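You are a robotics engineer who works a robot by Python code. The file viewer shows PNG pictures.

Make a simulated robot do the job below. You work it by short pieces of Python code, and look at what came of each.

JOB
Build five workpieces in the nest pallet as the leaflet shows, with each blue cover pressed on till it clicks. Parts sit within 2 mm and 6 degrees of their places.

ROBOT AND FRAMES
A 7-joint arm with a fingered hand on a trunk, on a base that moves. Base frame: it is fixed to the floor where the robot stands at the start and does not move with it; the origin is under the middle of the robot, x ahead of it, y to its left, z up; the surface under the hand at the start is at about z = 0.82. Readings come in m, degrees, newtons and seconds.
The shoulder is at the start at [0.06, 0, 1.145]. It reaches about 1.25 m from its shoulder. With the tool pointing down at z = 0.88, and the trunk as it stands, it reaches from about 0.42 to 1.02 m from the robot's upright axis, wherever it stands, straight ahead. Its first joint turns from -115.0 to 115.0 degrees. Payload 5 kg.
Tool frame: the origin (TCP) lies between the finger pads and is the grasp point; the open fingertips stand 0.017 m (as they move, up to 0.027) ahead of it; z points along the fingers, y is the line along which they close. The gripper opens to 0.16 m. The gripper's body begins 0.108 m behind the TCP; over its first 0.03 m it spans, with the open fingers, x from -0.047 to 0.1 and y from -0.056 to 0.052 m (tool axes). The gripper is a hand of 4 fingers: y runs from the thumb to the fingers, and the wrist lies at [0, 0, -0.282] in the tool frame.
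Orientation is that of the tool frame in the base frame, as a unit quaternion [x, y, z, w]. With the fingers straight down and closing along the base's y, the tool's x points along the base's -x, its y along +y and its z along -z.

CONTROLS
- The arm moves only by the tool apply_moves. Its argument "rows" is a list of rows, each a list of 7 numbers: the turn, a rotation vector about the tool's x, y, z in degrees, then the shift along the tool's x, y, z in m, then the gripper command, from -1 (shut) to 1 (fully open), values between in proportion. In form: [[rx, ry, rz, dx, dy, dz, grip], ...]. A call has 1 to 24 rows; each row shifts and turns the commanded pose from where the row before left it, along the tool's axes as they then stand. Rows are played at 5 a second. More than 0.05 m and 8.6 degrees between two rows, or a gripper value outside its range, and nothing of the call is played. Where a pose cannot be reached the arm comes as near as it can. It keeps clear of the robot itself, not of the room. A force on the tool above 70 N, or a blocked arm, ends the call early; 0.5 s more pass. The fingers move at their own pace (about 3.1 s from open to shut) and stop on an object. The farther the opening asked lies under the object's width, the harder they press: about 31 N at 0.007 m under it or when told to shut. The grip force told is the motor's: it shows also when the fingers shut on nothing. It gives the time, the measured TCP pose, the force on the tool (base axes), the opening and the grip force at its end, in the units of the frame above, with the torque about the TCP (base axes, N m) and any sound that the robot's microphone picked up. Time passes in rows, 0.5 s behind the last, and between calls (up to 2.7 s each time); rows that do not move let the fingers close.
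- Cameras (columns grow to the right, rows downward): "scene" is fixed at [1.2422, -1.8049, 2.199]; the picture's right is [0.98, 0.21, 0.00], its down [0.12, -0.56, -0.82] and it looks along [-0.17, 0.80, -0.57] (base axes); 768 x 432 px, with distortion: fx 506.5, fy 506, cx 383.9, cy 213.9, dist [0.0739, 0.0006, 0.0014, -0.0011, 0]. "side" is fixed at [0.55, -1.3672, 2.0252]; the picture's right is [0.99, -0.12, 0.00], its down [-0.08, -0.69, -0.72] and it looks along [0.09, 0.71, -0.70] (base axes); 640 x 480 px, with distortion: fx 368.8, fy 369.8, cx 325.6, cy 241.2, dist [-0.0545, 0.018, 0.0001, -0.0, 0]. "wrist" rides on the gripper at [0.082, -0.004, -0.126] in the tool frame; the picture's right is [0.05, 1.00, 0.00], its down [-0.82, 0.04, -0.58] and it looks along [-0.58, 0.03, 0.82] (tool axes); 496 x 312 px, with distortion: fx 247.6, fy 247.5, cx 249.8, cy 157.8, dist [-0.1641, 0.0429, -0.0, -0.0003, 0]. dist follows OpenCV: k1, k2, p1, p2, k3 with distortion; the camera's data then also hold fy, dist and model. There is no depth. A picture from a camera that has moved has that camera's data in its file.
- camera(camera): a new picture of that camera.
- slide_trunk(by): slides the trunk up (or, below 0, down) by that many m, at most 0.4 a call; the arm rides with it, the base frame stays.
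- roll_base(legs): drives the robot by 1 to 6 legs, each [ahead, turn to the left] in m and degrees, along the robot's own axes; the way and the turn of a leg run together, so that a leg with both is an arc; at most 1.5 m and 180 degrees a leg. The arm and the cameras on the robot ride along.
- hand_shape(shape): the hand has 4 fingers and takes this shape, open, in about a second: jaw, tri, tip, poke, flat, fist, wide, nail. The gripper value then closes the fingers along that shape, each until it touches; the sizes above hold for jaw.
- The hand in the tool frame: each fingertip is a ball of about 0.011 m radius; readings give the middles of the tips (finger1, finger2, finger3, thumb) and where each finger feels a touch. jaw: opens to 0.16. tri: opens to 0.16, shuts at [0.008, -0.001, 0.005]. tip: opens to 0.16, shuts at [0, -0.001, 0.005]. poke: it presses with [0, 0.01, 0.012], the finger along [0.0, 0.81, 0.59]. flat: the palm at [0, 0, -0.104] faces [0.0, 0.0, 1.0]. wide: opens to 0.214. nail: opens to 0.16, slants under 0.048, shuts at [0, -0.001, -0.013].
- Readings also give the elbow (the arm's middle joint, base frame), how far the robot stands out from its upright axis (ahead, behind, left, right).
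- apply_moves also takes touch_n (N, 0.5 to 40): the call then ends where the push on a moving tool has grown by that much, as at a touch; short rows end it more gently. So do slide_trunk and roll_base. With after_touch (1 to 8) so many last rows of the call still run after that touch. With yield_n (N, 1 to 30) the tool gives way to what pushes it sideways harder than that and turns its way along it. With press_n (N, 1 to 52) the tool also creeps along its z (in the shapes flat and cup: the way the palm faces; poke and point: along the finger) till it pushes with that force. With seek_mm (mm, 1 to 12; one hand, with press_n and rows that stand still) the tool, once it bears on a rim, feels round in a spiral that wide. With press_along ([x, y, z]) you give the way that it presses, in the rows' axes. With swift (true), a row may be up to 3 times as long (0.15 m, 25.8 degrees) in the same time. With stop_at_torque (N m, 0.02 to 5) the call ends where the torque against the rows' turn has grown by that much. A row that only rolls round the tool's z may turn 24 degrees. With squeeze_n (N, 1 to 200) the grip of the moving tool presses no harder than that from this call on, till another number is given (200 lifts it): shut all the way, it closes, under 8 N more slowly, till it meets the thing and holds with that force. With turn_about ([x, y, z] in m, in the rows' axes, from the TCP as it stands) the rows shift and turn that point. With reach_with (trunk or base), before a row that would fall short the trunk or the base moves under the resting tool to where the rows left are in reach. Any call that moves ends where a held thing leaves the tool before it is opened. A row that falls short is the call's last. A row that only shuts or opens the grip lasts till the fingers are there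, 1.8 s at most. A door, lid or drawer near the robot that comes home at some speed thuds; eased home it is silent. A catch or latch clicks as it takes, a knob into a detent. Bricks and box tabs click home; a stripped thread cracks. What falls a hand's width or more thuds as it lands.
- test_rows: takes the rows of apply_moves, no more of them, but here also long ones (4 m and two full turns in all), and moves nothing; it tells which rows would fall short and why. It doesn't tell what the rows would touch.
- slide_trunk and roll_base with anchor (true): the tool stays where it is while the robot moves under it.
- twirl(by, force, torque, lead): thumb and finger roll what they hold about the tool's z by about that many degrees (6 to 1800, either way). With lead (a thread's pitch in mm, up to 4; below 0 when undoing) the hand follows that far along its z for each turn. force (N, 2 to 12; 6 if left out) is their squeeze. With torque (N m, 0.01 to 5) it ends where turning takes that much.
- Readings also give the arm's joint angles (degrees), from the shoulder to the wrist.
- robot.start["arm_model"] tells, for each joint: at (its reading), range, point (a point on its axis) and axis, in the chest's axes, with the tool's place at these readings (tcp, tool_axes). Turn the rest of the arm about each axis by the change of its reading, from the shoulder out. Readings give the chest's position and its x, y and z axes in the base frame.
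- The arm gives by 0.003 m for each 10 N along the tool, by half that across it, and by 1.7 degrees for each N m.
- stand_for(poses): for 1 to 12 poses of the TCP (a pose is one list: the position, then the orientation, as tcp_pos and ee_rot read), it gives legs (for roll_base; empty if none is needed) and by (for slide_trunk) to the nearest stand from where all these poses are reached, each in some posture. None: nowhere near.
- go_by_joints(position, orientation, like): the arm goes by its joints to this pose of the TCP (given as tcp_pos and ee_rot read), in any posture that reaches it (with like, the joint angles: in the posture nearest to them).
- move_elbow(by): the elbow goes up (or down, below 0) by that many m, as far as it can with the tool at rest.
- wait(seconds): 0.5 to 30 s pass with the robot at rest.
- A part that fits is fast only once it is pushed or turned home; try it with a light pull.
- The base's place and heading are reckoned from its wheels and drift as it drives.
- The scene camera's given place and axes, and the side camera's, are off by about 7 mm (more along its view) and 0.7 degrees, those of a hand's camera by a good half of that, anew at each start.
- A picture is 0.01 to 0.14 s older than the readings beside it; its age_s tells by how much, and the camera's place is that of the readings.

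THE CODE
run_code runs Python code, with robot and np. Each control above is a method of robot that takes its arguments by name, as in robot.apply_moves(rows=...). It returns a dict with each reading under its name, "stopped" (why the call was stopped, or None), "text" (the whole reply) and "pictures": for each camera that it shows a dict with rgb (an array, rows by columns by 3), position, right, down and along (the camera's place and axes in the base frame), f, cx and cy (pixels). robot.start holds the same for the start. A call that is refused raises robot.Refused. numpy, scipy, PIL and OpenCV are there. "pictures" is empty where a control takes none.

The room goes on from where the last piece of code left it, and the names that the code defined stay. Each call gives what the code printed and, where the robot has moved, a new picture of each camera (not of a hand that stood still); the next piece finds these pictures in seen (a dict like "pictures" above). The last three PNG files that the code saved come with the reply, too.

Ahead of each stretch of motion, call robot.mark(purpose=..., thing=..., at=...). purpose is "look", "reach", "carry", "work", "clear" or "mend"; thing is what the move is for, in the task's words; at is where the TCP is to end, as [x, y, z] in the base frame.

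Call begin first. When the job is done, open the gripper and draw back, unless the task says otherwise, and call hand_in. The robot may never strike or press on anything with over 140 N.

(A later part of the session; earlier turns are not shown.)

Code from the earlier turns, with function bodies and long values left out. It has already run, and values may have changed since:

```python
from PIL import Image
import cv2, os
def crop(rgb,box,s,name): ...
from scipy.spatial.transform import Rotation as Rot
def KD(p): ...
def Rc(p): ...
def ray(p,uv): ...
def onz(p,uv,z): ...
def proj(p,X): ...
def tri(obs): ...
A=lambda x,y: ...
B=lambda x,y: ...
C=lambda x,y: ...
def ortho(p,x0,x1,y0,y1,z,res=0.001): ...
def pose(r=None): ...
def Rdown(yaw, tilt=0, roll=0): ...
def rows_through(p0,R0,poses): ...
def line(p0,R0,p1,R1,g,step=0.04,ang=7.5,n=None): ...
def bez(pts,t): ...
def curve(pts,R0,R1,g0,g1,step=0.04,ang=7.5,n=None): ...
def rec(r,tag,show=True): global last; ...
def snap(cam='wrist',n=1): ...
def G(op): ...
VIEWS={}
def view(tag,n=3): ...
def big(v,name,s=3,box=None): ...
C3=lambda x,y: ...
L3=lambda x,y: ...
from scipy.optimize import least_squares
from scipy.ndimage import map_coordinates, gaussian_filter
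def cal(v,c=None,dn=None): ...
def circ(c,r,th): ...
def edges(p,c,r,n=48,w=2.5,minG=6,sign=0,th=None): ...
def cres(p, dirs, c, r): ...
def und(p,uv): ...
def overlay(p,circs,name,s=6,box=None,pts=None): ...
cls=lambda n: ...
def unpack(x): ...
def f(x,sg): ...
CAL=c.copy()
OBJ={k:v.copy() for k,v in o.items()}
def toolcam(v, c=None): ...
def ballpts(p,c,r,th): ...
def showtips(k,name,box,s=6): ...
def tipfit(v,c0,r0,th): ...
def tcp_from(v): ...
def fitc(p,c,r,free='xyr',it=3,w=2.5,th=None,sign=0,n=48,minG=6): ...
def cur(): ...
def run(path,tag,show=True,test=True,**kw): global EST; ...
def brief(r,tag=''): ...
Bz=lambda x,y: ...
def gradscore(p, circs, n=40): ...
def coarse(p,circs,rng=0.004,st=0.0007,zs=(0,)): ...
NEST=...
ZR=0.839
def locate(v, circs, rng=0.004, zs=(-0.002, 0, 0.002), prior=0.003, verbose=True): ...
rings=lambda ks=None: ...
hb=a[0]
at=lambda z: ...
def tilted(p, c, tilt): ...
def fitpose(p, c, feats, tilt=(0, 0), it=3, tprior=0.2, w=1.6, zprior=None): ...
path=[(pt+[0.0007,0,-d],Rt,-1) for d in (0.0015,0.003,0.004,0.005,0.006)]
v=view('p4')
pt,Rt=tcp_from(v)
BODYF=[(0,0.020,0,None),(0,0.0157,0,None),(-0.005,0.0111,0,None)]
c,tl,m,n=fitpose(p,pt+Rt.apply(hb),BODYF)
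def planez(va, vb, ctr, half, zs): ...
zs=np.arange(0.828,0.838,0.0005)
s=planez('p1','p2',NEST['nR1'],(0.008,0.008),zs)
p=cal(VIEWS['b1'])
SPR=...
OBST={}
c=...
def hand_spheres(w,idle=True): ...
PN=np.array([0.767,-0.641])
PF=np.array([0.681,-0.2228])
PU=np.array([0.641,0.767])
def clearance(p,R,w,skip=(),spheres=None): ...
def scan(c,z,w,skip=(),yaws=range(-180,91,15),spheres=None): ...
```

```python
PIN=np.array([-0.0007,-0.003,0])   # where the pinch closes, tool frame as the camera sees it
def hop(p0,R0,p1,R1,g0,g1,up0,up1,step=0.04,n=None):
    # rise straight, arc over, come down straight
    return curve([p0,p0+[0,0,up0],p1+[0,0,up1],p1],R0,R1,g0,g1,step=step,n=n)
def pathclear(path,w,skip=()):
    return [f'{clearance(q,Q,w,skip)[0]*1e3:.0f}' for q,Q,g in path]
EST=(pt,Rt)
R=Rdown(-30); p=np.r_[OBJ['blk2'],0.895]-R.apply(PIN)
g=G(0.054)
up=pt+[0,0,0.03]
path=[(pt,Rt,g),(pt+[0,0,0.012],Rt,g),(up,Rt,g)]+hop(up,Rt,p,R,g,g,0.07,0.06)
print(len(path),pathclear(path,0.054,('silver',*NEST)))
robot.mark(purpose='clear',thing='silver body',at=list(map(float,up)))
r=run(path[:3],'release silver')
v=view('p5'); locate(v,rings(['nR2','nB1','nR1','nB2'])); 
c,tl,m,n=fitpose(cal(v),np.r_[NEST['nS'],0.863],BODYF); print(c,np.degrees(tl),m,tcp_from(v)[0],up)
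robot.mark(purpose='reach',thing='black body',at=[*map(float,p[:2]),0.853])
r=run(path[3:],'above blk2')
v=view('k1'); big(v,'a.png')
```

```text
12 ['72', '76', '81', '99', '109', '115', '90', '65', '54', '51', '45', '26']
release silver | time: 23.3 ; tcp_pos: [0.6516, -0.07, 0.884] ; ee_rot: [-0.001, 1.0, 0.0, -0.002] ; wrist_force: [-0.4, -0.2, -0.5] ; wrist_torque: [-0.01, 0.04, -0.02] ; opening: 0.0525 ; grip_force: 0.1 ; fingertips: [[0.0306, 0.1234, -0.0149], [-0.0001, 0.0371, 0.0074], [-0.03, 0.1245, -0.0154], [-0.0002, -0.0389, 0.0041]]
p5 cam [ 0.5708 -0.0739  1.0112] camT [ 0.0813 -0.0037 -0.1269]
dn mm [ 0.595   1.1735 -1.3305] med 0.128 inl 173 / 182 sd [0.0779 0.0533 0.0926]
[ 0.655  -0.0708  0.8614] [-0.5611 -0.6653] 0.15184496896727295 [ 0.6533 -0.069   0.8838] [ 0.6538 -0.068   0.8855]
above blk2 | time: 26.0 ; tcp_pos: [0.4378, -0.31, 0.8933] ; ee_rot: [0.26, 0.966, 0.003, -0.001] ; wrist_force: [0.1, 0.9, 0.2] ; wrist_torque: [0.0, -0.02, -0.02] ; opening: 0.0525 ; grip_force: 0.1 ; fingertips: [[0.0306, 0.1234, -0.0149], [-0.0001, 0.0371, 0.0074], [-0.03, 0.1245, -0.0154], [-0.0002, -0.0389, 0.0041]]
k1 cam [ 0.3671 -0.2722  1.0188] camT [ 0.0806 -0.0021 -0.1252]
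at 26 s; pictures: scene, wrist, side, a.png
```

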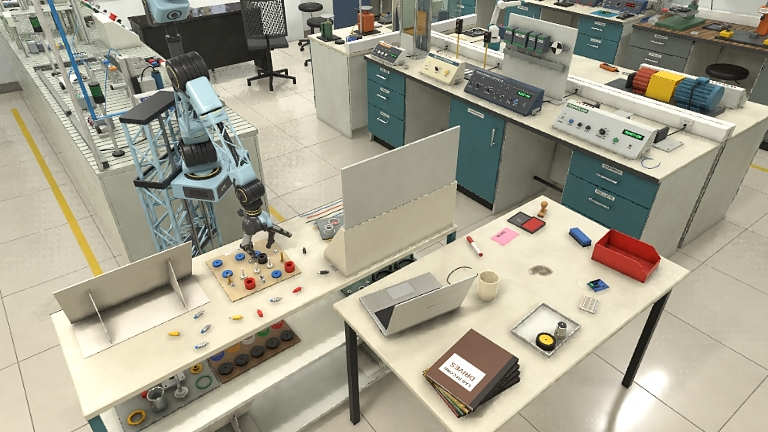

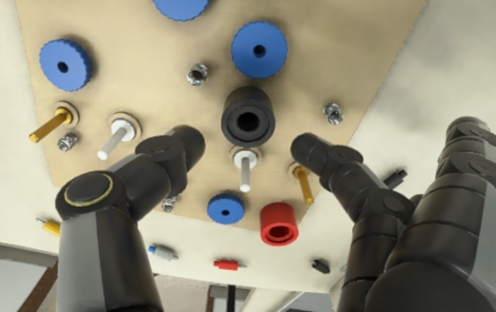

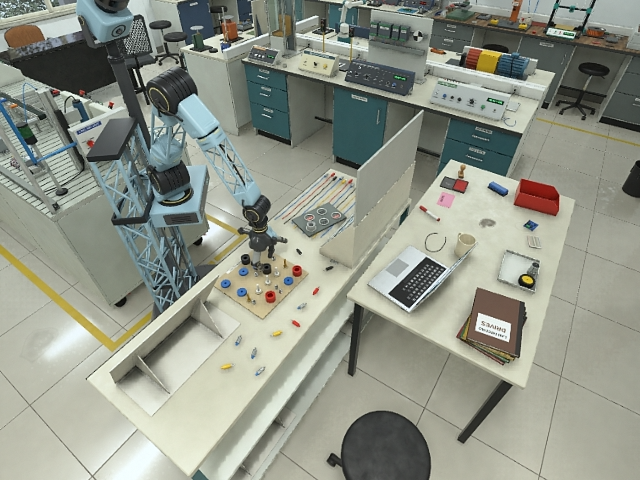

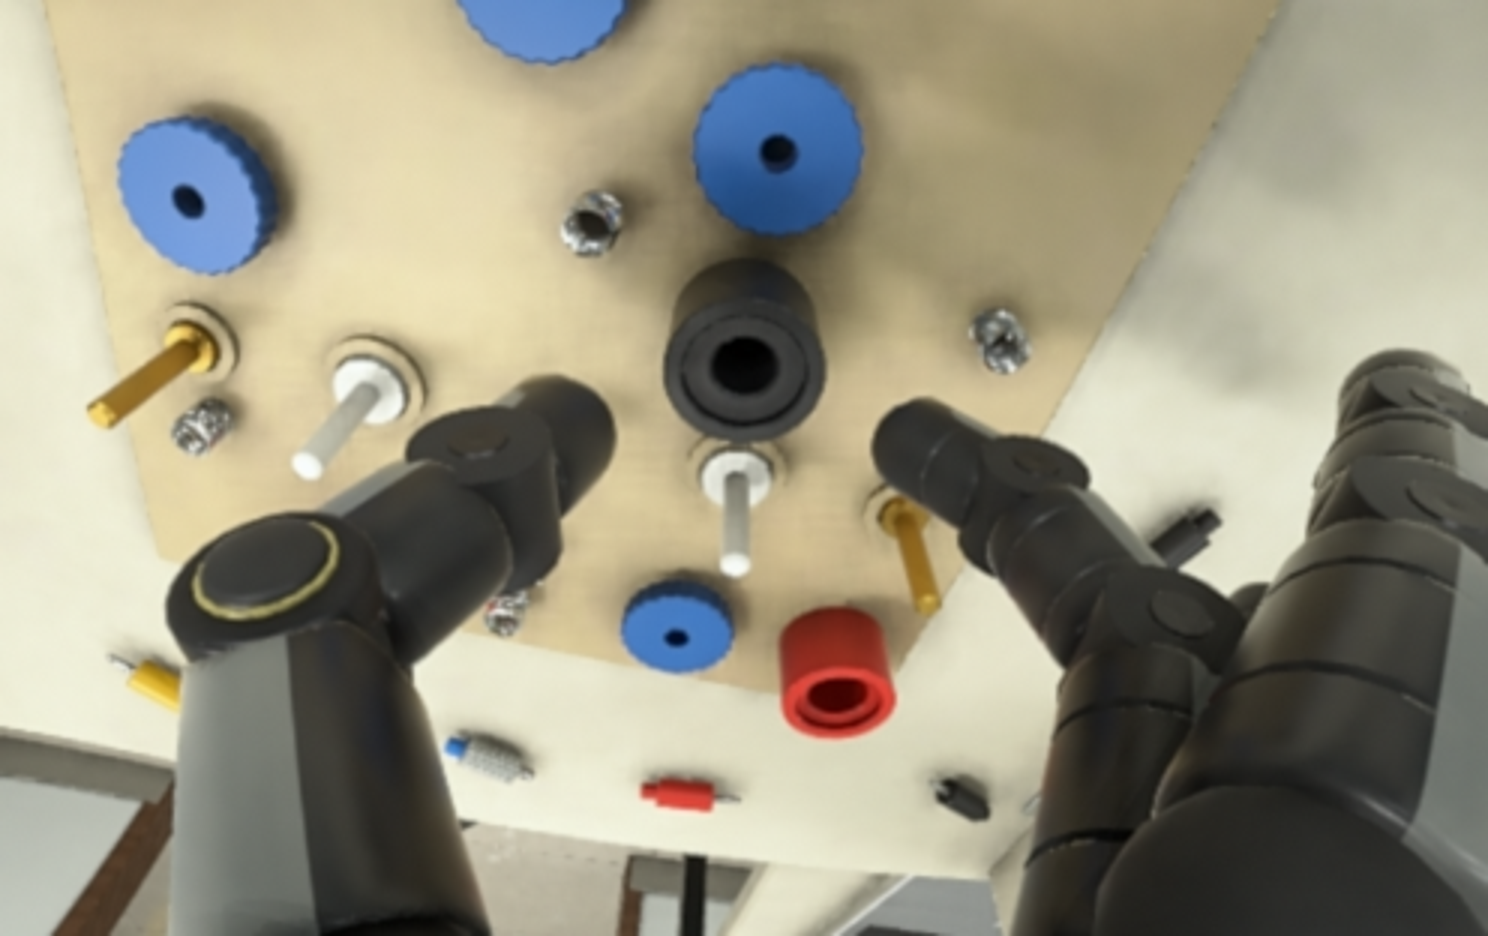

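```python
def handmask(v,held=None):
    # pixels hidden by the hand (rough), from the sphere model
    t=toolcam(v); ft=np.array(v['r']['fingertips']); m=np.zeros((312,496),np.uint8)
    def seg(a,ra,b,rb):
        for f in np.linspace(0,1,8):
            c=np.array(a)*(1-f)+np.array(b)*f; r=ra*(1-f)+rb*f
            u=proj(t,ballpts(t,c,r,np.linspace(0,2*np.pi,24)))
            if np.abs(u).max()<2000: cv2.fillConvexPoly(m,cv2.convexHull(np.int32(u)),1)
    for i,c in enumerate(ft):
        sg=-1 if i==3 else 1; y=abs(c[1]); x=c[0]
        dip=(x,sg*(y+0.011-max(0,y-0.04)*0.42),c[2]-0.026); pip=(x,sg*(0.066+0.07*y),-0.055)
        seg(c,0.0145 if i==3 else 0.0125,dip,0.021); seg(dip,0.021,pip,0.025); seg(pip,0.025,(x,sg*0.055,-0.085),0.022)
    for c,r in (held or v.get('held',[])):
        pass
    if v.get('held'):
        u=np.concatenate([proj(t,circ(c,r+0.001,np.linspace(0,2*np.pi,24))) for c,r in v['held']]); cv2.fillConvexPoly(m,cv2.convexHull(np.int32(u)),1)
    return m
for k in ('s2','p1','p2','p3','p4'): VIEWS[k]['held']=[(hb,0.02),(hb+[0,0,0.03],0.02)]
PAR=dict(z_cov=0.8405,r_cov=0.0192,r_hole=0.0042,z_body=0.8548,r_body=0.020,z_rod=0.8725,r_rod=0.0035,z_ring=0.839,r_ring=0.025,z_step=0.850,r_boreS=0.0111,r_boreB=0.009)
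def feats(n):
    if n.startswith('cov'): return [('z_cov','r_cov',0,0.5),('z_cov','r_hole',1,1)]
    if n[0]=='n': return [('z_ring','r_ring',-1,1)]
    if n[:2] in('pi','br'): return [('z_rod','r_rod',-1,0.5)]
    if n[:2]=='sp': return []
    return [('z_body','r_body',0,1),('z_step','r_boreB' if n.startswith('blk') else 'r_boreS',1,0.7)]
ONBOARD={k:set(OBJ) for k in VIEWS}
for k in VIEWS:
    if k not in('start','leaf','b1','s1'): ONBOARD[k].discard('silver')
for k in ('start','leaf','b1','s1','s2','p1','p2','p3','p4','p5','k1'): VIEWS[k].setdefault('dn',np.zeros(3))
def marks(present):
    return [([*OBJ[n],PAR[z]],PAR[r],s) for n in present if n in OBJ for z,r,s,w in feats(n) if n[:2] not in('pi','br')]
def visible(v,circs):
    p=cal(v,dn=np.zeros(3)); m=handmask(v); out=[]
    for c,r,s in circs:
        if (np.array(c)-p['position'])@p['along']<0.05: continue
        d=(np.array(c)-p['position'])@Rc(p)
        if abs(d[0]/d[2])>1.25 or abs(d[1]/d[2])>0.8: continue
        u=np.int32(proj(p,circ(c,r,np.linspace(0,2*np.pi,16,endpoint=False))))
        ok=(u[:,0]>2)&(u[:,0]<493)&(u[:,1]>2)&(u[:,1]<309)
        if ok.sum() and (m[u[ok,1],u[ok,0]]==0).sum()>=5: out.append((c,r,s))
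    return out
for k in ('s2','k1'): locate(VIEWS[k],visible(VIEWS[k],marks(ONBOARD[k])))
def bundle(keys,iters=2,fixcal=False):
    global CAL,ZR
    ALL={**{k:v for k,v in OBJ.items() if feats(k)},**NEST}
    for it in range(iters):
        obs=[]
        for k in keys:
            v=VIEWS[k]; p=cal(v); m=handmask(v)
            for n,c in ALL.items():
                if n in OBJ and n not in ONBOARD[k]: continue
                if n in NEST and n in v.get('filled',()): continue
                for z,r,s,w in feats(n):
                    cc=[*c,PAR[z]]
                    if not visible(v,[(cc,PAR[r],s)]): continue
                    px=PAR[r]/np.linalg.norm(np.array(cc)-p['position'])*247
                    E=edges(p,cc,PAR[r],n=int(np.clip(px*2.5,10,48)),w=1.3,sign=s,minG=8)
                    if len(E): E=E[m[np.int32(E[:,1]).clip(0,311),np.int32(E[:,0]).clip(0,495)]==0]
                    if len(E)>=4: obs.append((k,n,z,r,w,und(p,E)))
        nm=list(ALL); pk=list(PAR)
        def un(x):
            return x[:6],dict(zip(pk,x[6:6+len(pk)])),dict(zip(nm,x[6+len(pk):6+len(pk)+2*len(nm)].reshape(-1,2))),dict(zip(keys,x[6+len(pk)+2*len(nm):].reshape(-1,3)))
        x0=np.r_[CAL,[PAR[k] for k in pk],np.ravel([ALL[n] for n in nm]),np.ravel([VIEWS[k]['dn'] for k in keys])]
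        def f(x):
            c,P,O,dn=un(x); ps={k:cal(VIEWS[k],c,dn[k]) for k in keys}
            e=np.concatenate([cres(ps[k],D,[*O[n],P[z]],P[r])*w for k,n,z,r,w,D in obs])
            e=np.sign(e)*np.sqrt(np.log1p((e/0.25)**2))*0.5   # robust, and down-weighted as edge errors are correlated
            return np.r_[e,(c[:3]-CAL0[:3])/CALSD,c[3:]/0.006,np.ravel([dn[k] for k in keys])/0.0009,(x-x0)[6:]/0.02]
        s=least_squares(f,x0,x_scale=1e-3,max_nfev=12); c,P,O,dn=un(s.x)
        CAL=c.copy(); PAR.update({k:float(v) for k,v in P.items()})
        for n in nm: ALL[n]=O[n].copy(); (NEST if n in NEST else OBJ)[n]=O[n].copy()
        for k in keys: VIEWS[k]['dn']=dn[k].copy()
    ZR=PAR['z_ring']
    print('CAL',CAL[:3]*1e3,np.degrees(CAL[3:]),'sd',np.sqrt(np.diag(np.linalg.inv(s.jac.T@s.jac)))[:6]*1e3)
    print({k:round(v,5) for k,v in PAR.items()}); print({k:(dn[k]*1e3).round(1).tolist() for k in keys})
CAL0=np.zeros(6); CALSD=0.003
import time; t0=time.time(); CALold=CAL.copy()
bundle(['start','leaf','b1','s1','s2','k1','p1','p2','p3','p4','p5']); print(time.time()-t0); print(OBJ,NEST)
p=cal(VIEWS['k1']); overlay(p,[([*OBJ[n],PAR[z]],PAR[r]) for n in ONBOARD['k1'] for z,r,s,w in feats(n) if visible(VIEWS['k1'],[([*OBJ[n],PAR[z]],PAR[r],0)])],'a.png',5,(20,0,360,250))
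Image.fromarray(np.uint8(VIEWS['k1']['rgb']*(1-0.5*handmask(VIEWS['k1']))[...,None]+handmask(VIEWS['k1'])[...,None]*np.array([100,0,0]))).resize((992,624)).save('b.png')
```

```text
dn mm [-1.172   1.1778 -0.8385] med 0.166 inl 197 / 253 sd [0.0472 0.0653 0.0902]
dn mm [-0.3491 -0.2552  0.4009] med 0.235 inl 302 / 439 sd [0.0318 0.0299 0.0574]
CAL [-0.8974 -1.2637 -1.8215] [ 0.2828  0.3715 -0.2536] sd [1.2754 1.7754 1.8633 1.3718 1.669  1.7742]
{'z_cov': 0.84056, 'r_cov': 0.0194, 'r_hole': 0.00417, 'z_body': 0.85829, 'r_body': 0.01987, 'z_rod': 0.87326, 'r_rod': 0.00397, 'z_ring': 0.83981, 'r_ring': 0.02501, 'z_step': 0.85355, 'r_boreS': 0.01085, 'r_boreB': 0.00815}
{'start': [-0.0, 1.0, 0.7], 'leaf': [-0.1, 0.1, -0.4], 'b1': [0.2, 0.5, 0.2], 's1': [0.5, -1.3, 0.4], 's2': [-0.2, 0.5, -0.9], 'k1': [-0.2, -0.5, 0.3], 'p1': [-0.1, -0.7, 0.7], 'p2': [0.9, 0.4, -0.9], 'p3': [-0.8, -0.4, -0.1], 'p4': [-0.5, 0.2, 0.2], 'p5': [0.4, 0.2, -0.3]}
83.61212706565857
{'cov1': array([ 0.2668, -0.3639]), 'cov2': array([ 0.3353, -0.4167]), 'cov3': array([ 0.3394, -0.3082]), 'cov4': array([ 0.3986, -0.2808]), 'cov5': array([ 0.5265, -0.3816]), 'silver': array([ 0.3915, -0.1972]), 'blk1': array([ 0.3478, -0.243 ]), 'blk2': array([ 0.4383, -0.3099]), 'red1': array([ 0.566 , -0.3385]), 'red2': array([ 0.4505, -0.4606]), 'pis1': array([ 0.4028, -0.4155]), 'pis2': array([ 0.4415, -0.3745]), 'pis3': array([ 0.4801, -0.334 ]), 'br1': array([ 0.3633, -0.4577]), 'br2': array([ 0.5182, -0.2907]), 'sp1': array([ 0.385 , -0.4753]), 'sp2': array([ 0.3943, -0.3309]), 'sp3': array([ 0.4766, -0.4112]), 'sp4': array([ 0.4927, -0.4333]), 'sp5': array([ 0.4729, -0.2486])} {'nS': array([ 0.6533, -0.0708]), 'nR2': array([0.6528, 0.0072]), 'nB2': array([0.7188, 0.0447]), 'nR1': array([0.7854, 0.0042]), 'nB1':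 array([ 0.7195, -0.0333])}
at 26 s; pictures: a.png, b.png
```

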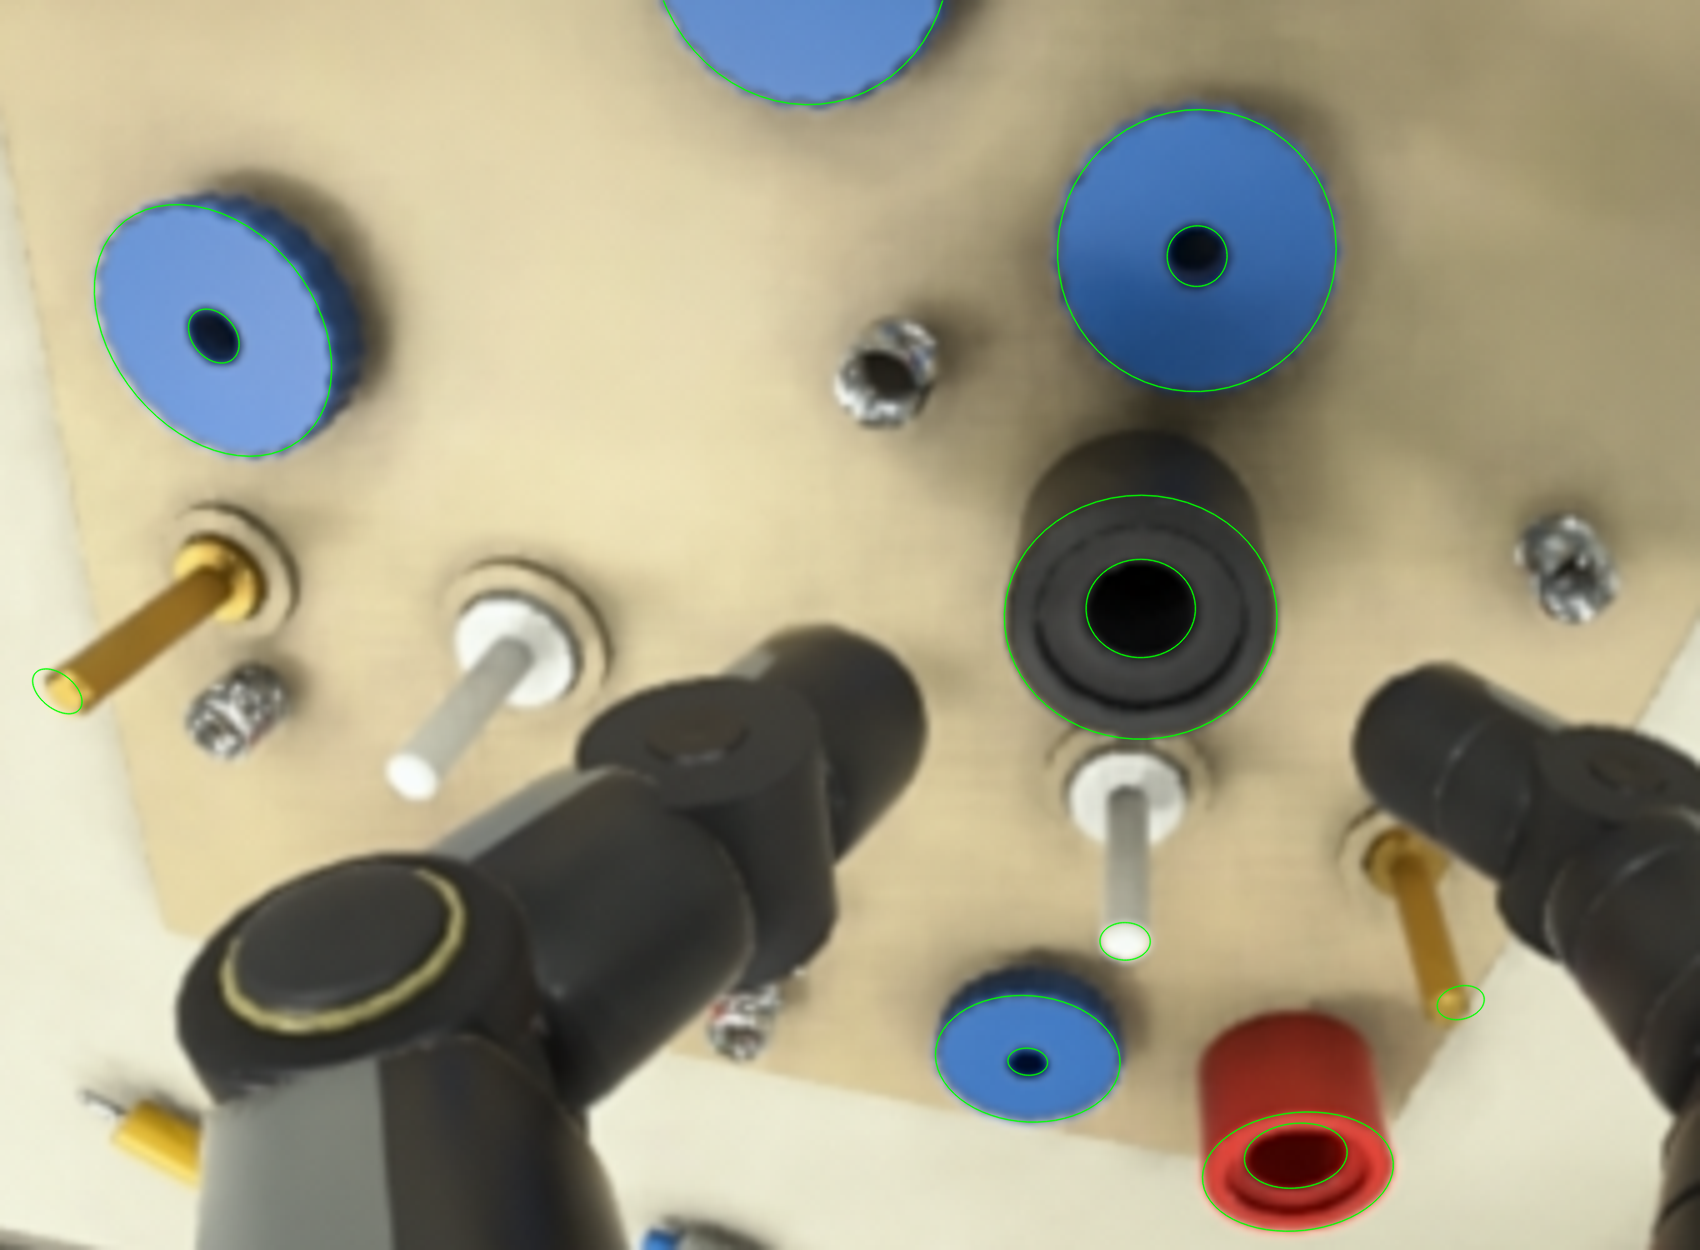

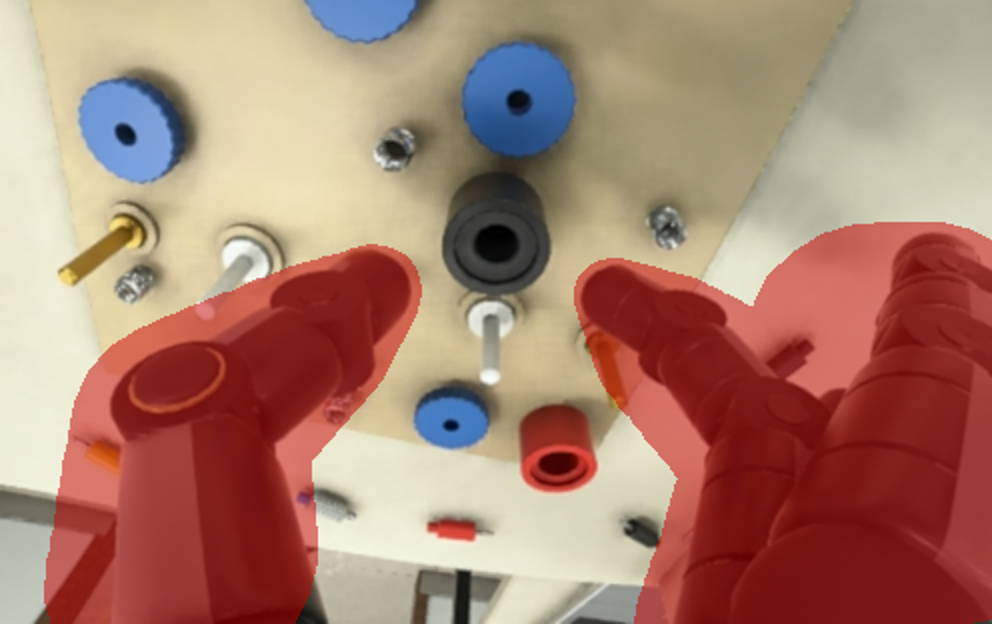

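```python
ZF=0.8335
def BF(n): return [(0,PAR['r_body'],0,None),(-0.00475,PAR['r_boreB' if n.startswith('blk') else 'r_boreS'],1,None)]
def held_body(v,n,c0):
    pt,Rt=tcp_from(v); p=cal(v); cw=pt+Rt.apply(c0)
    F=BF(n); cw=cw+coarse(p,[(cw+[0,0,dz],r) for dz,r,s,th in F],rng=0.003,st=0.0006)
    c,tl,m,k=fitpose(p,cw,F,tprior=0.03)
    bot=c+Rot.from_rotvec([*tl,0]).apply([0,0,-0.030])
    print('held top',c,'tilt',np.degrees(tl),'res',round(m,3),'tool',Rt.inv().apply(c-pt),'bottom',bot)
    return Rt.inv().apply(c-pt),Rt.inv().apply(bot-pt)
for k in ('s2','p2','p4'): h=held_body(VIEWS[k],'silver',np.array([0,-0.003,-0.007]))
PIN=np.array([h[0][0],h[0][1],0]); PIN[0]=-0.0005; print(PIN)
def setest(v,R):
    global EST
    pt,Rt=tcp_from(v); e=(Rt*R.inv()).as_rotvec(degrees=True)
    print('tcp',pt,'miss mm',None if EST is None else (pt-EST[0])*1e3,'rot err',e)
    EST=(pt,R); return pt,Rt
def grip_body(n,yaw,v):
    R=Rdown(yaw); pt,Rt=setest(v,R)
    p=np.r_[OBJ[n],PAR['z_body']-0.004]-R.apply(PIN)
    path=curve([pt,[p[0],p[1],0.885],p],R,R,G(0.054),G(0.052),n=3)+[(p,R,-1)]
    return run(path,'grip '+n,squeeze_n=10)
r=grip_body('blk2',-30,VIEWS['k1'])
v=view('k2'); ONBOARD['k2']=ONBOARD['k1']-{'blk2'}; locate(v,visible(v,marks(ONBOARD['k2'])))
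hb,hbot=held_body(v,'blk2',PIN+[0,0,-0.004]); setest(v,Rdown(-30))
big(v,'a.png',6,(130,70,400,220))
```

```text
held top [ 0.3913 -0.1967  0.8589] tilt [-0.9837  0.1767] res 0.132 tool [ 0.0014 -0.0017 -0.008 ] bottom [ 0.3912 -0.1972  0.8289]
held top [ 0.6541 -0.0718  0.8812] tilt [-1.2778 -0.2709] res 0.096 tool [ 0.0012 -0.0017 -0.0078] bottom [ 0.6543 -0.0725  0.8512]
held top [ 0.6534 -0.0707  0.8644] tilt [-1.1177  0.4972] res 0.077 tool [ 0.0004 -0.0018 -0.0078] bottom [ 0.6531 -0.0713  0.8344]
[-0.0005 -0.0018  0.    ]
tcp [ 0.4398 -0.3095  0.8928] miss mm [-0.1192 -1.4079 -2.1531] rot err [ 0.3692  0.0098 -0.0977]
grip blk2 | time: 28.5 ; tcp_pos: [0.4378, -0.3072, 0.8548] ; ee_rot: [0.26, 0.966, 0.003, -0.001] ; wrist_force: [0.8, 0.1, -0.4] ; wrist_torque: [0.01, 0.01, 0.02] ; opening: 0.034 ; grip_force: 10.3 ; fingertips: [[0.0297, 0.1117, -0.0036], [-0.0003, 0.0267, 0.0055], [-0.0308, 0.1118, -0.0038], [-0.0004, -0.0308, 0.0039]] ; touch: [-, [-0.0006, 0.0195, 0.0064], -, [-0.0001, -0.0213, 0.0033]]
k2 cam [ 0.366  -0.2723  0.9814] camT [ 0.0801 -0.0052 -0.1264]
dn mm [ 0.1265  1.3817 -0.2986] med 0.219 inl 315 / 447 sd [0.0338 0.0299 0.0371]
held top [ 0.4389 -0.3094  0.8581] tilt [-0.9213  0.1386] res 0.153 tool [-0.0007 -0.0018 -0.0033] bottom [ 0.4388 -0.3099  0.8281]
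tcp [ 0.4392 -0.3075  0.8548] miss mm [0.3756 0.6047 0.5233] rot err [0.4245 0.0073 0.0505]
at 29 s; pictures: scene, wrist, side, a.png
```

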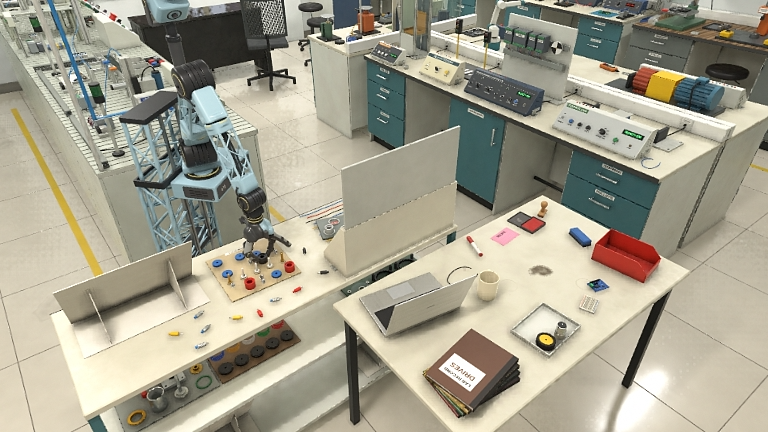

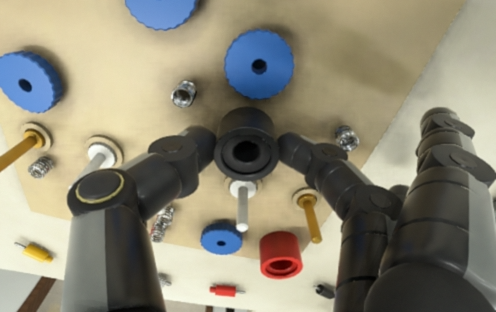

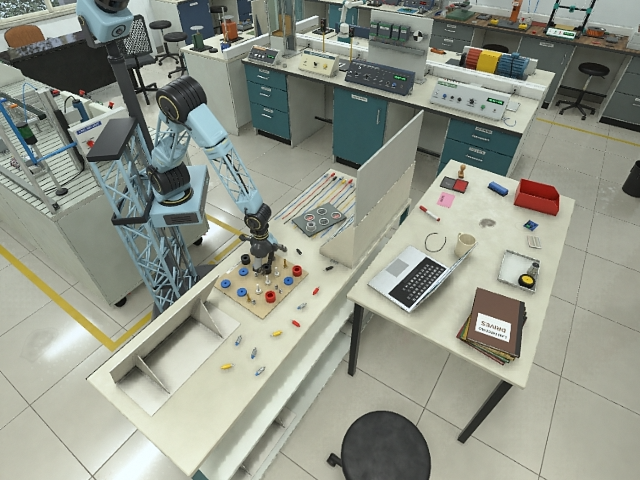

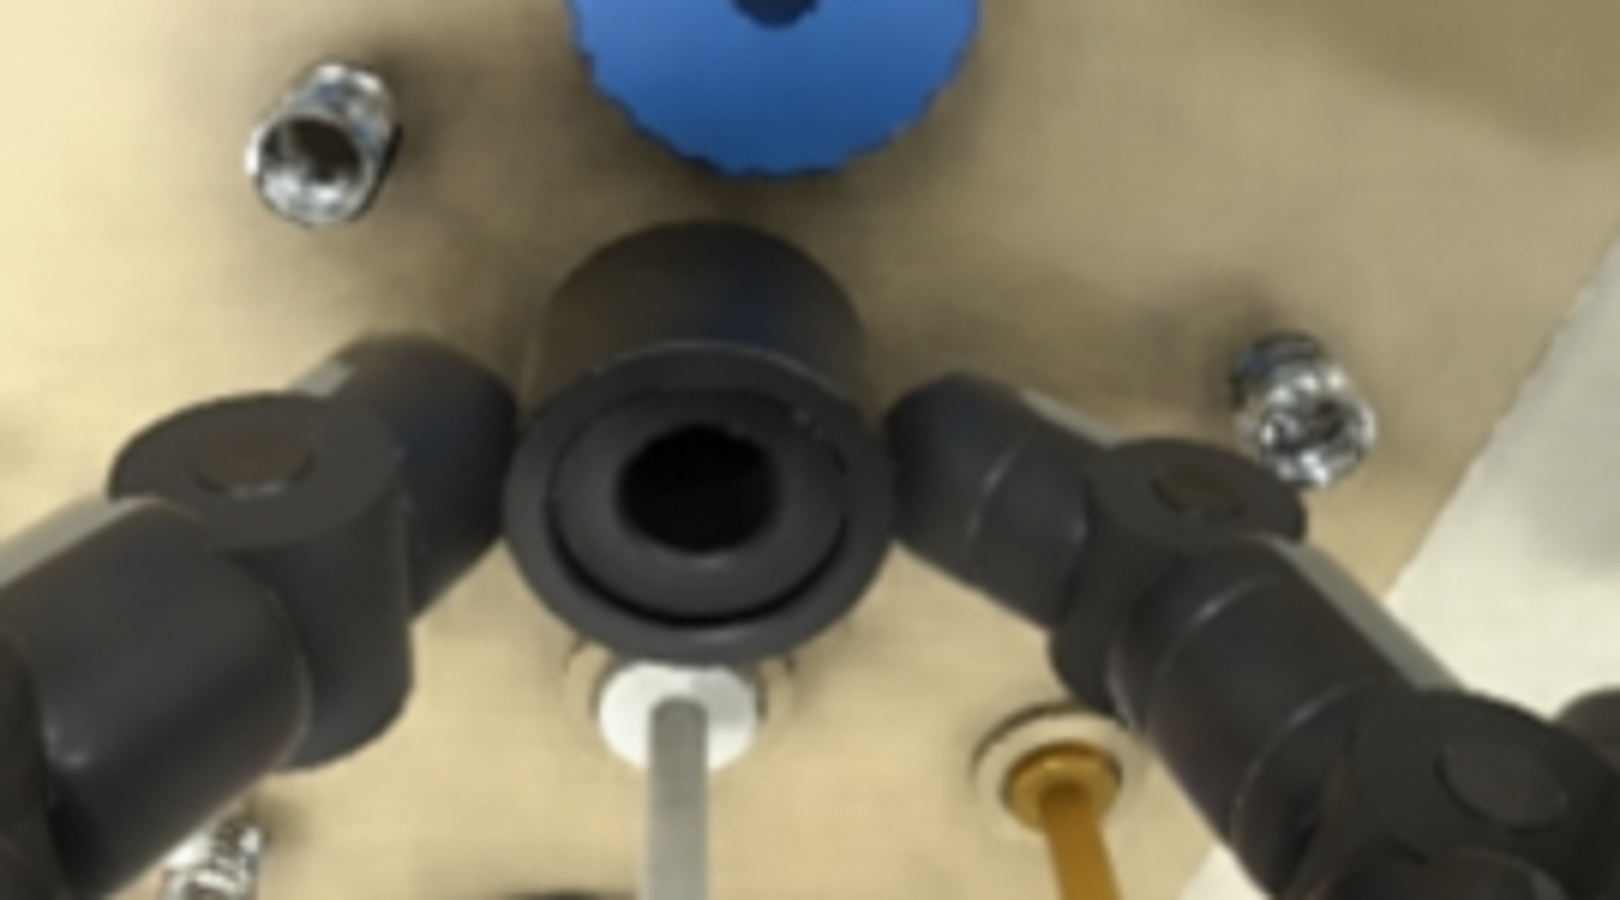

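```python
def blend(v,R,f=0.6):
    global EST
    pt,Rt=tcp_from(v); EST=(pt,Rot.from_rotvec((Rt*R.inv()).as_rotvec()*f)*R)
def carry_body(n,nest,yaw0,yaw1,v):
    blend(v,Rdown(yaw0)); p0,R0=EST; R=Rdown(yaw1)
    p=np.r_[NEST[nest],ZR+0.010]-R.apply(hbot)
    a=p0+[0,0,0.012]; b=p0+[0,0,0.04]; e=p+[0,0,0.022]
    path=[(a,R0,-1),(b,R0,-1)]+hop(b,R0,e,R,-1,-1,0.065,0.06)+[(p+[0,0,0.007],R,-1),(p,R,-1)]
    print(len(path),[f'{q[2]-hbot[2]:.3f}' for q,Q,g in path],pathclear(path,0.04,(n,*NEST)))
    robot.mark(purpose='carry',thing=THING[n],at=list(map(float,p-[0,0,0.016])))
    return run(path,'carry '+n)
THING={**{n:'black body' for n in('blk1','blk2')},**{n:'red body' for n in('red1','red2')},**{f'pis{i}':'silver piston' for i in(1,2,3)},**{f'br{i}':'brass piston' for i in(1,2)},**{f'sp{i}':'spring' for i in range(1,6)},**{f'cov{i}':'blue cover' for i in range(1,6)}}
OBST['silver']=[(NEST['nS'],0.020,0.864)]
for n in ('blk1','blk2','red1','red2'): OBST[n]=[(OBJ[n],0.020,0.8585)]
rings=lambda ks=None:[([*NEST[k],ZR],0.025,-1) for k in (ks or NEST)]
r=carry_body('blk2','nB1',-30,-20,VIEWS['k2'])
v=view('k3'); v['held']=[(hb,0.02),(hbot,0.02)]; locate(v,visible(v,rings()))
hb,hbot=held_body(v,'blk2',hb); setest(v,Rdown(-20)); print(NEST['nB1'])
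p=cal(v); overlay(p,[([*NEST[k],ZR],r) for k in NEST for r in (0.025,)],'a.png',4,(80,0,440,260))
```

```text
15 ['0.840', '0.868', '0.894', '0.905', '0.911', '0.915', '0.917', '0.917', '0.915', '0.912', '0.906', '0.896', '0.872', '0.857', '0.850'] ['16', '29', '45', '53', '55', '67', '68', '64', '63', '59', '54', '43', '32', '24', '22']
carry blk2 | time: 31.9 ; tcp_pos: [0.717, -0.0316, 0.8766] ; ee_rot: [0.175, 0.985, 0.0, 0.0] ; wrist_force: [-0.3, 0.0, -0.2] ; wrist_torque: [0.02, -0.01, 0.03] ; opening: 0.034 ; grip_force: 9.5 ; fingertips: [[0.0296, 0.0953, 0.0042], [-0.0003, 0.0267, 0.0055], [-0.0304, 0.0952, 0.0037], [-0.0004, -0.0308, 0.0039]] ; touch: [-, [-0.0011, 0.0189, 0.0061], -, [-0.0001, -0.0211, 0.0038]]
k3 cam [ 0.6412 -0.0069  1.0024] camT [ 0.0797 -0.0029 -0.1258]
dn mm [ 0.2678 -0.7932  0.5803] med 0.14 inl 148 / 172 sd [0.0376 0.0264 0.0893]
held top [ 0.72   -0.0345  0.8806] tilt [1.2582 1.6511] res 0.19 tool [-0.0011 -0.0021 -0.0037] bottom [ 0.7191 -0.0338  0.8506]
tcp [ 0.7197 -0.0322  0.8769] miss mm [ 0.3208 -1.5082  0.3571] rot err [-0.0772  0.0971 -0.036 ]
[ 0.7195 -0.0333]
at 32 s; pictures: scene, wrist, side, a.png
```

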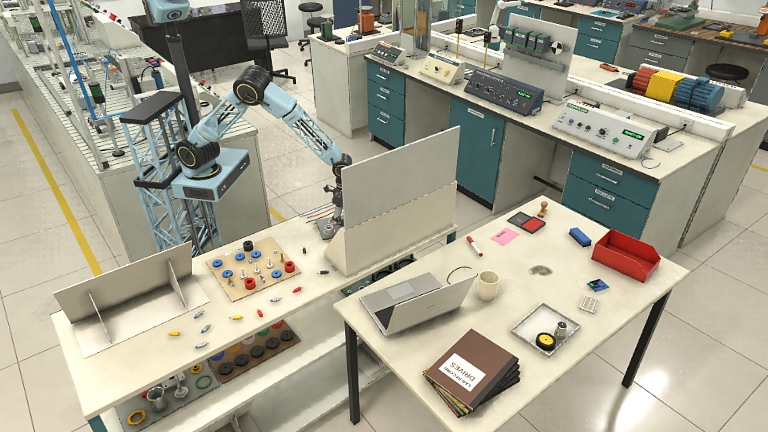

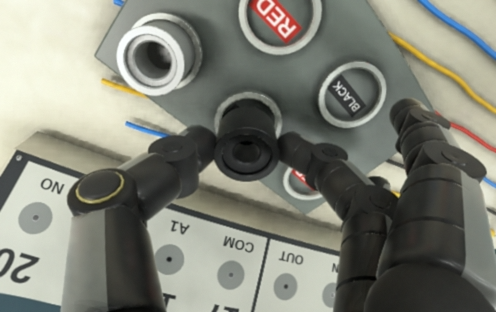

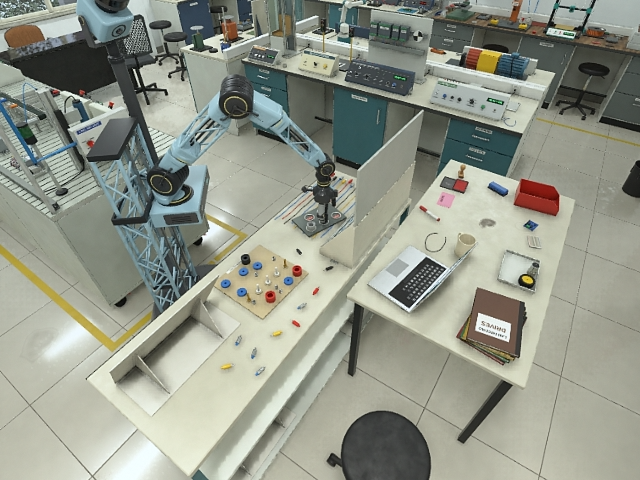

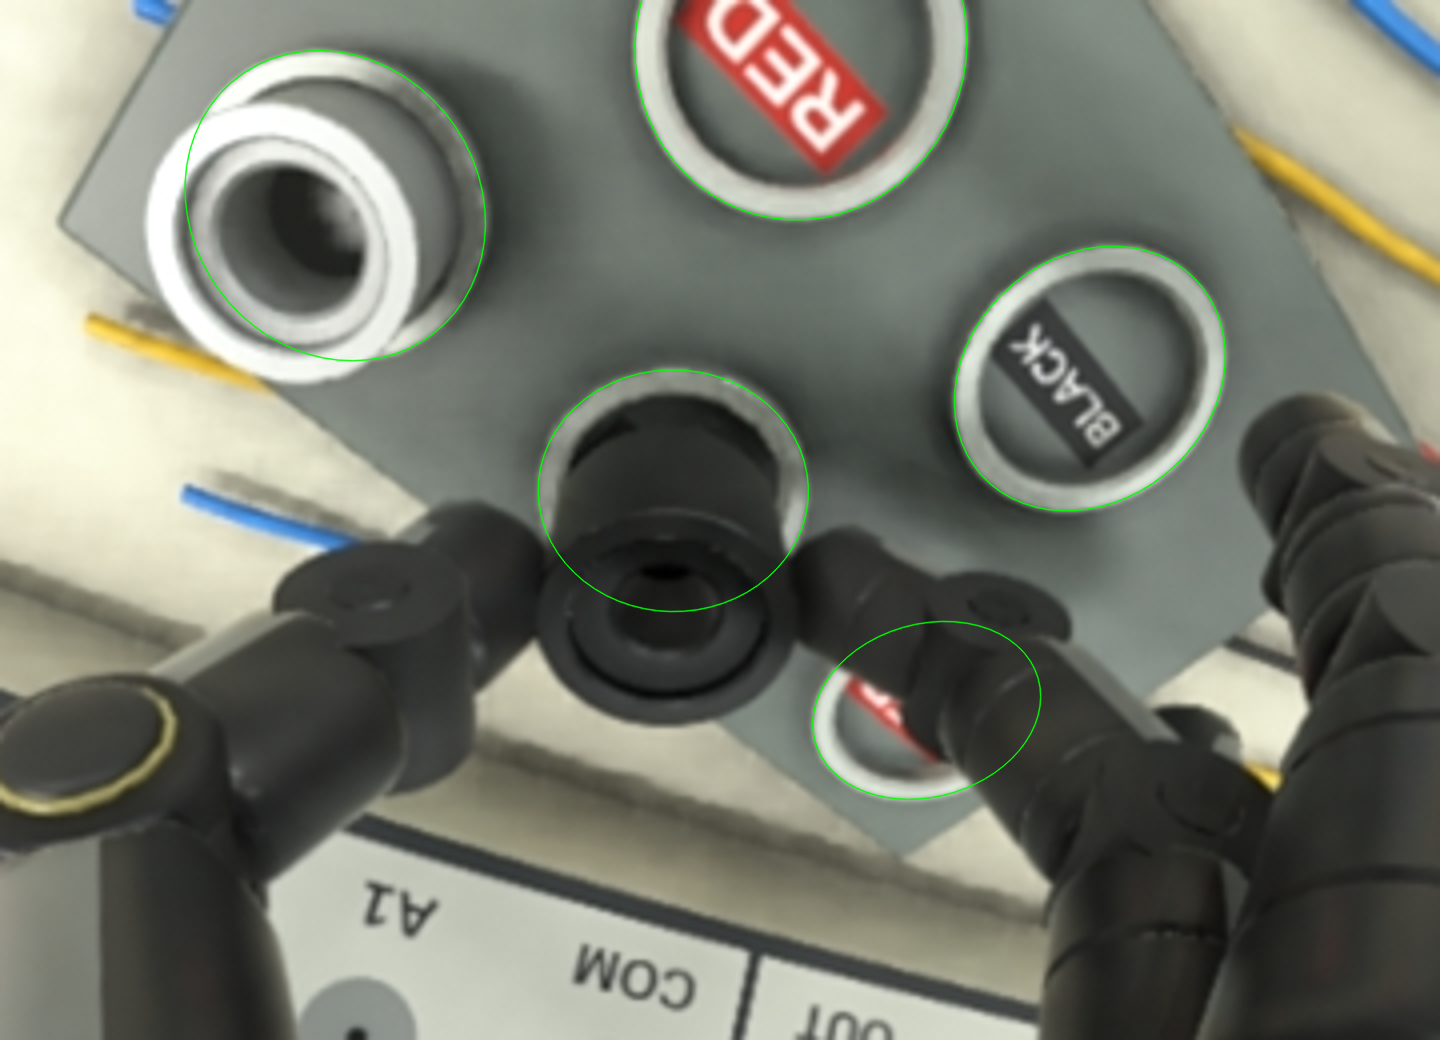

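```python
def set_body(n,nest,yaw):
    R=Rdown(yaw); at=lambda z:np.r_[NEST[nest],z]-R.apply(hbot)
    path=[(at(z),R,-1) for z in (0.8465,0.843,0.840,0.8375,0.8355,0.834,0.833,0.832,0.831)]
    return run(path,'set '+n,touch_n=4)
def check_set(n,nest,yaw,tag):
    v=view(tag); v['held']=[(hb,0.02),(hbot,0.02)]; locate(v,visible(v,rings([k for k in NEST if k!=nest])))
    held_body(v,n,hb); setest(v,Rdown(yaw)); print(NEST[nest]); big(v,'a.png',5,(110,40,400,220)); return v
hbot=np.array([-0.0006,-0.0021,0.0265]); hb=np.array([-0.0008,-0.0018,-0.0035])
r=set_body('blk2','nB1',-20); v=check_set('blk2','nB1',-20,'k4')
```

```text
set blk2 | time: 34.0 ; tcp_pos: [0.7174, -0.0318, 0.8597] ; ee_rot: [0.175, 0.985, 0.001, 0.001] ; wrist_force: [-0.4, 0.1, 2.4] ; wrist_torque: [0.01, 0.01, 0.02] ; opening: 0.0344 ; grip_force: 9.9 ; fingertips: [[0.0296, 0.0953, 0.0042], [-0.0003, 0.0267, 0.0055], [-0.0304, 0.0952, 0.0037], [-0.0004, -0.0308, 0.0039]] ; touch: [-, [-0.0007, 0.0185, 0.0061], -, [-0.0003, -0.021, 0.0044]]
k4 cam [ 0.6384 -0.0072  0.9847] camT [ 0.0824 -0.0038 -0.1251]
dn mm [2.1124 0.2333 1.0271] med 0.146 inl 115 / 136 sd [0.0466 0.0285 0.0924]
held top [ 0.7196 -0.0335  0.8641] tilt [0.367  2.2335] res 0.197 tool [-0.0011 -0.0019 -0.0042] bottom [ 0.7184 -0.0333  0.8341]
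tcp [ 0.7192 -0.0314  0.86  ] miss mm [-0.3957 -0.2999  2.4518] rot err [-0.0989 -0.1331  0.0185]
[ 0.7195 -0.0333]
at 34 s; pictures: scene, wrist, side, a.png
```

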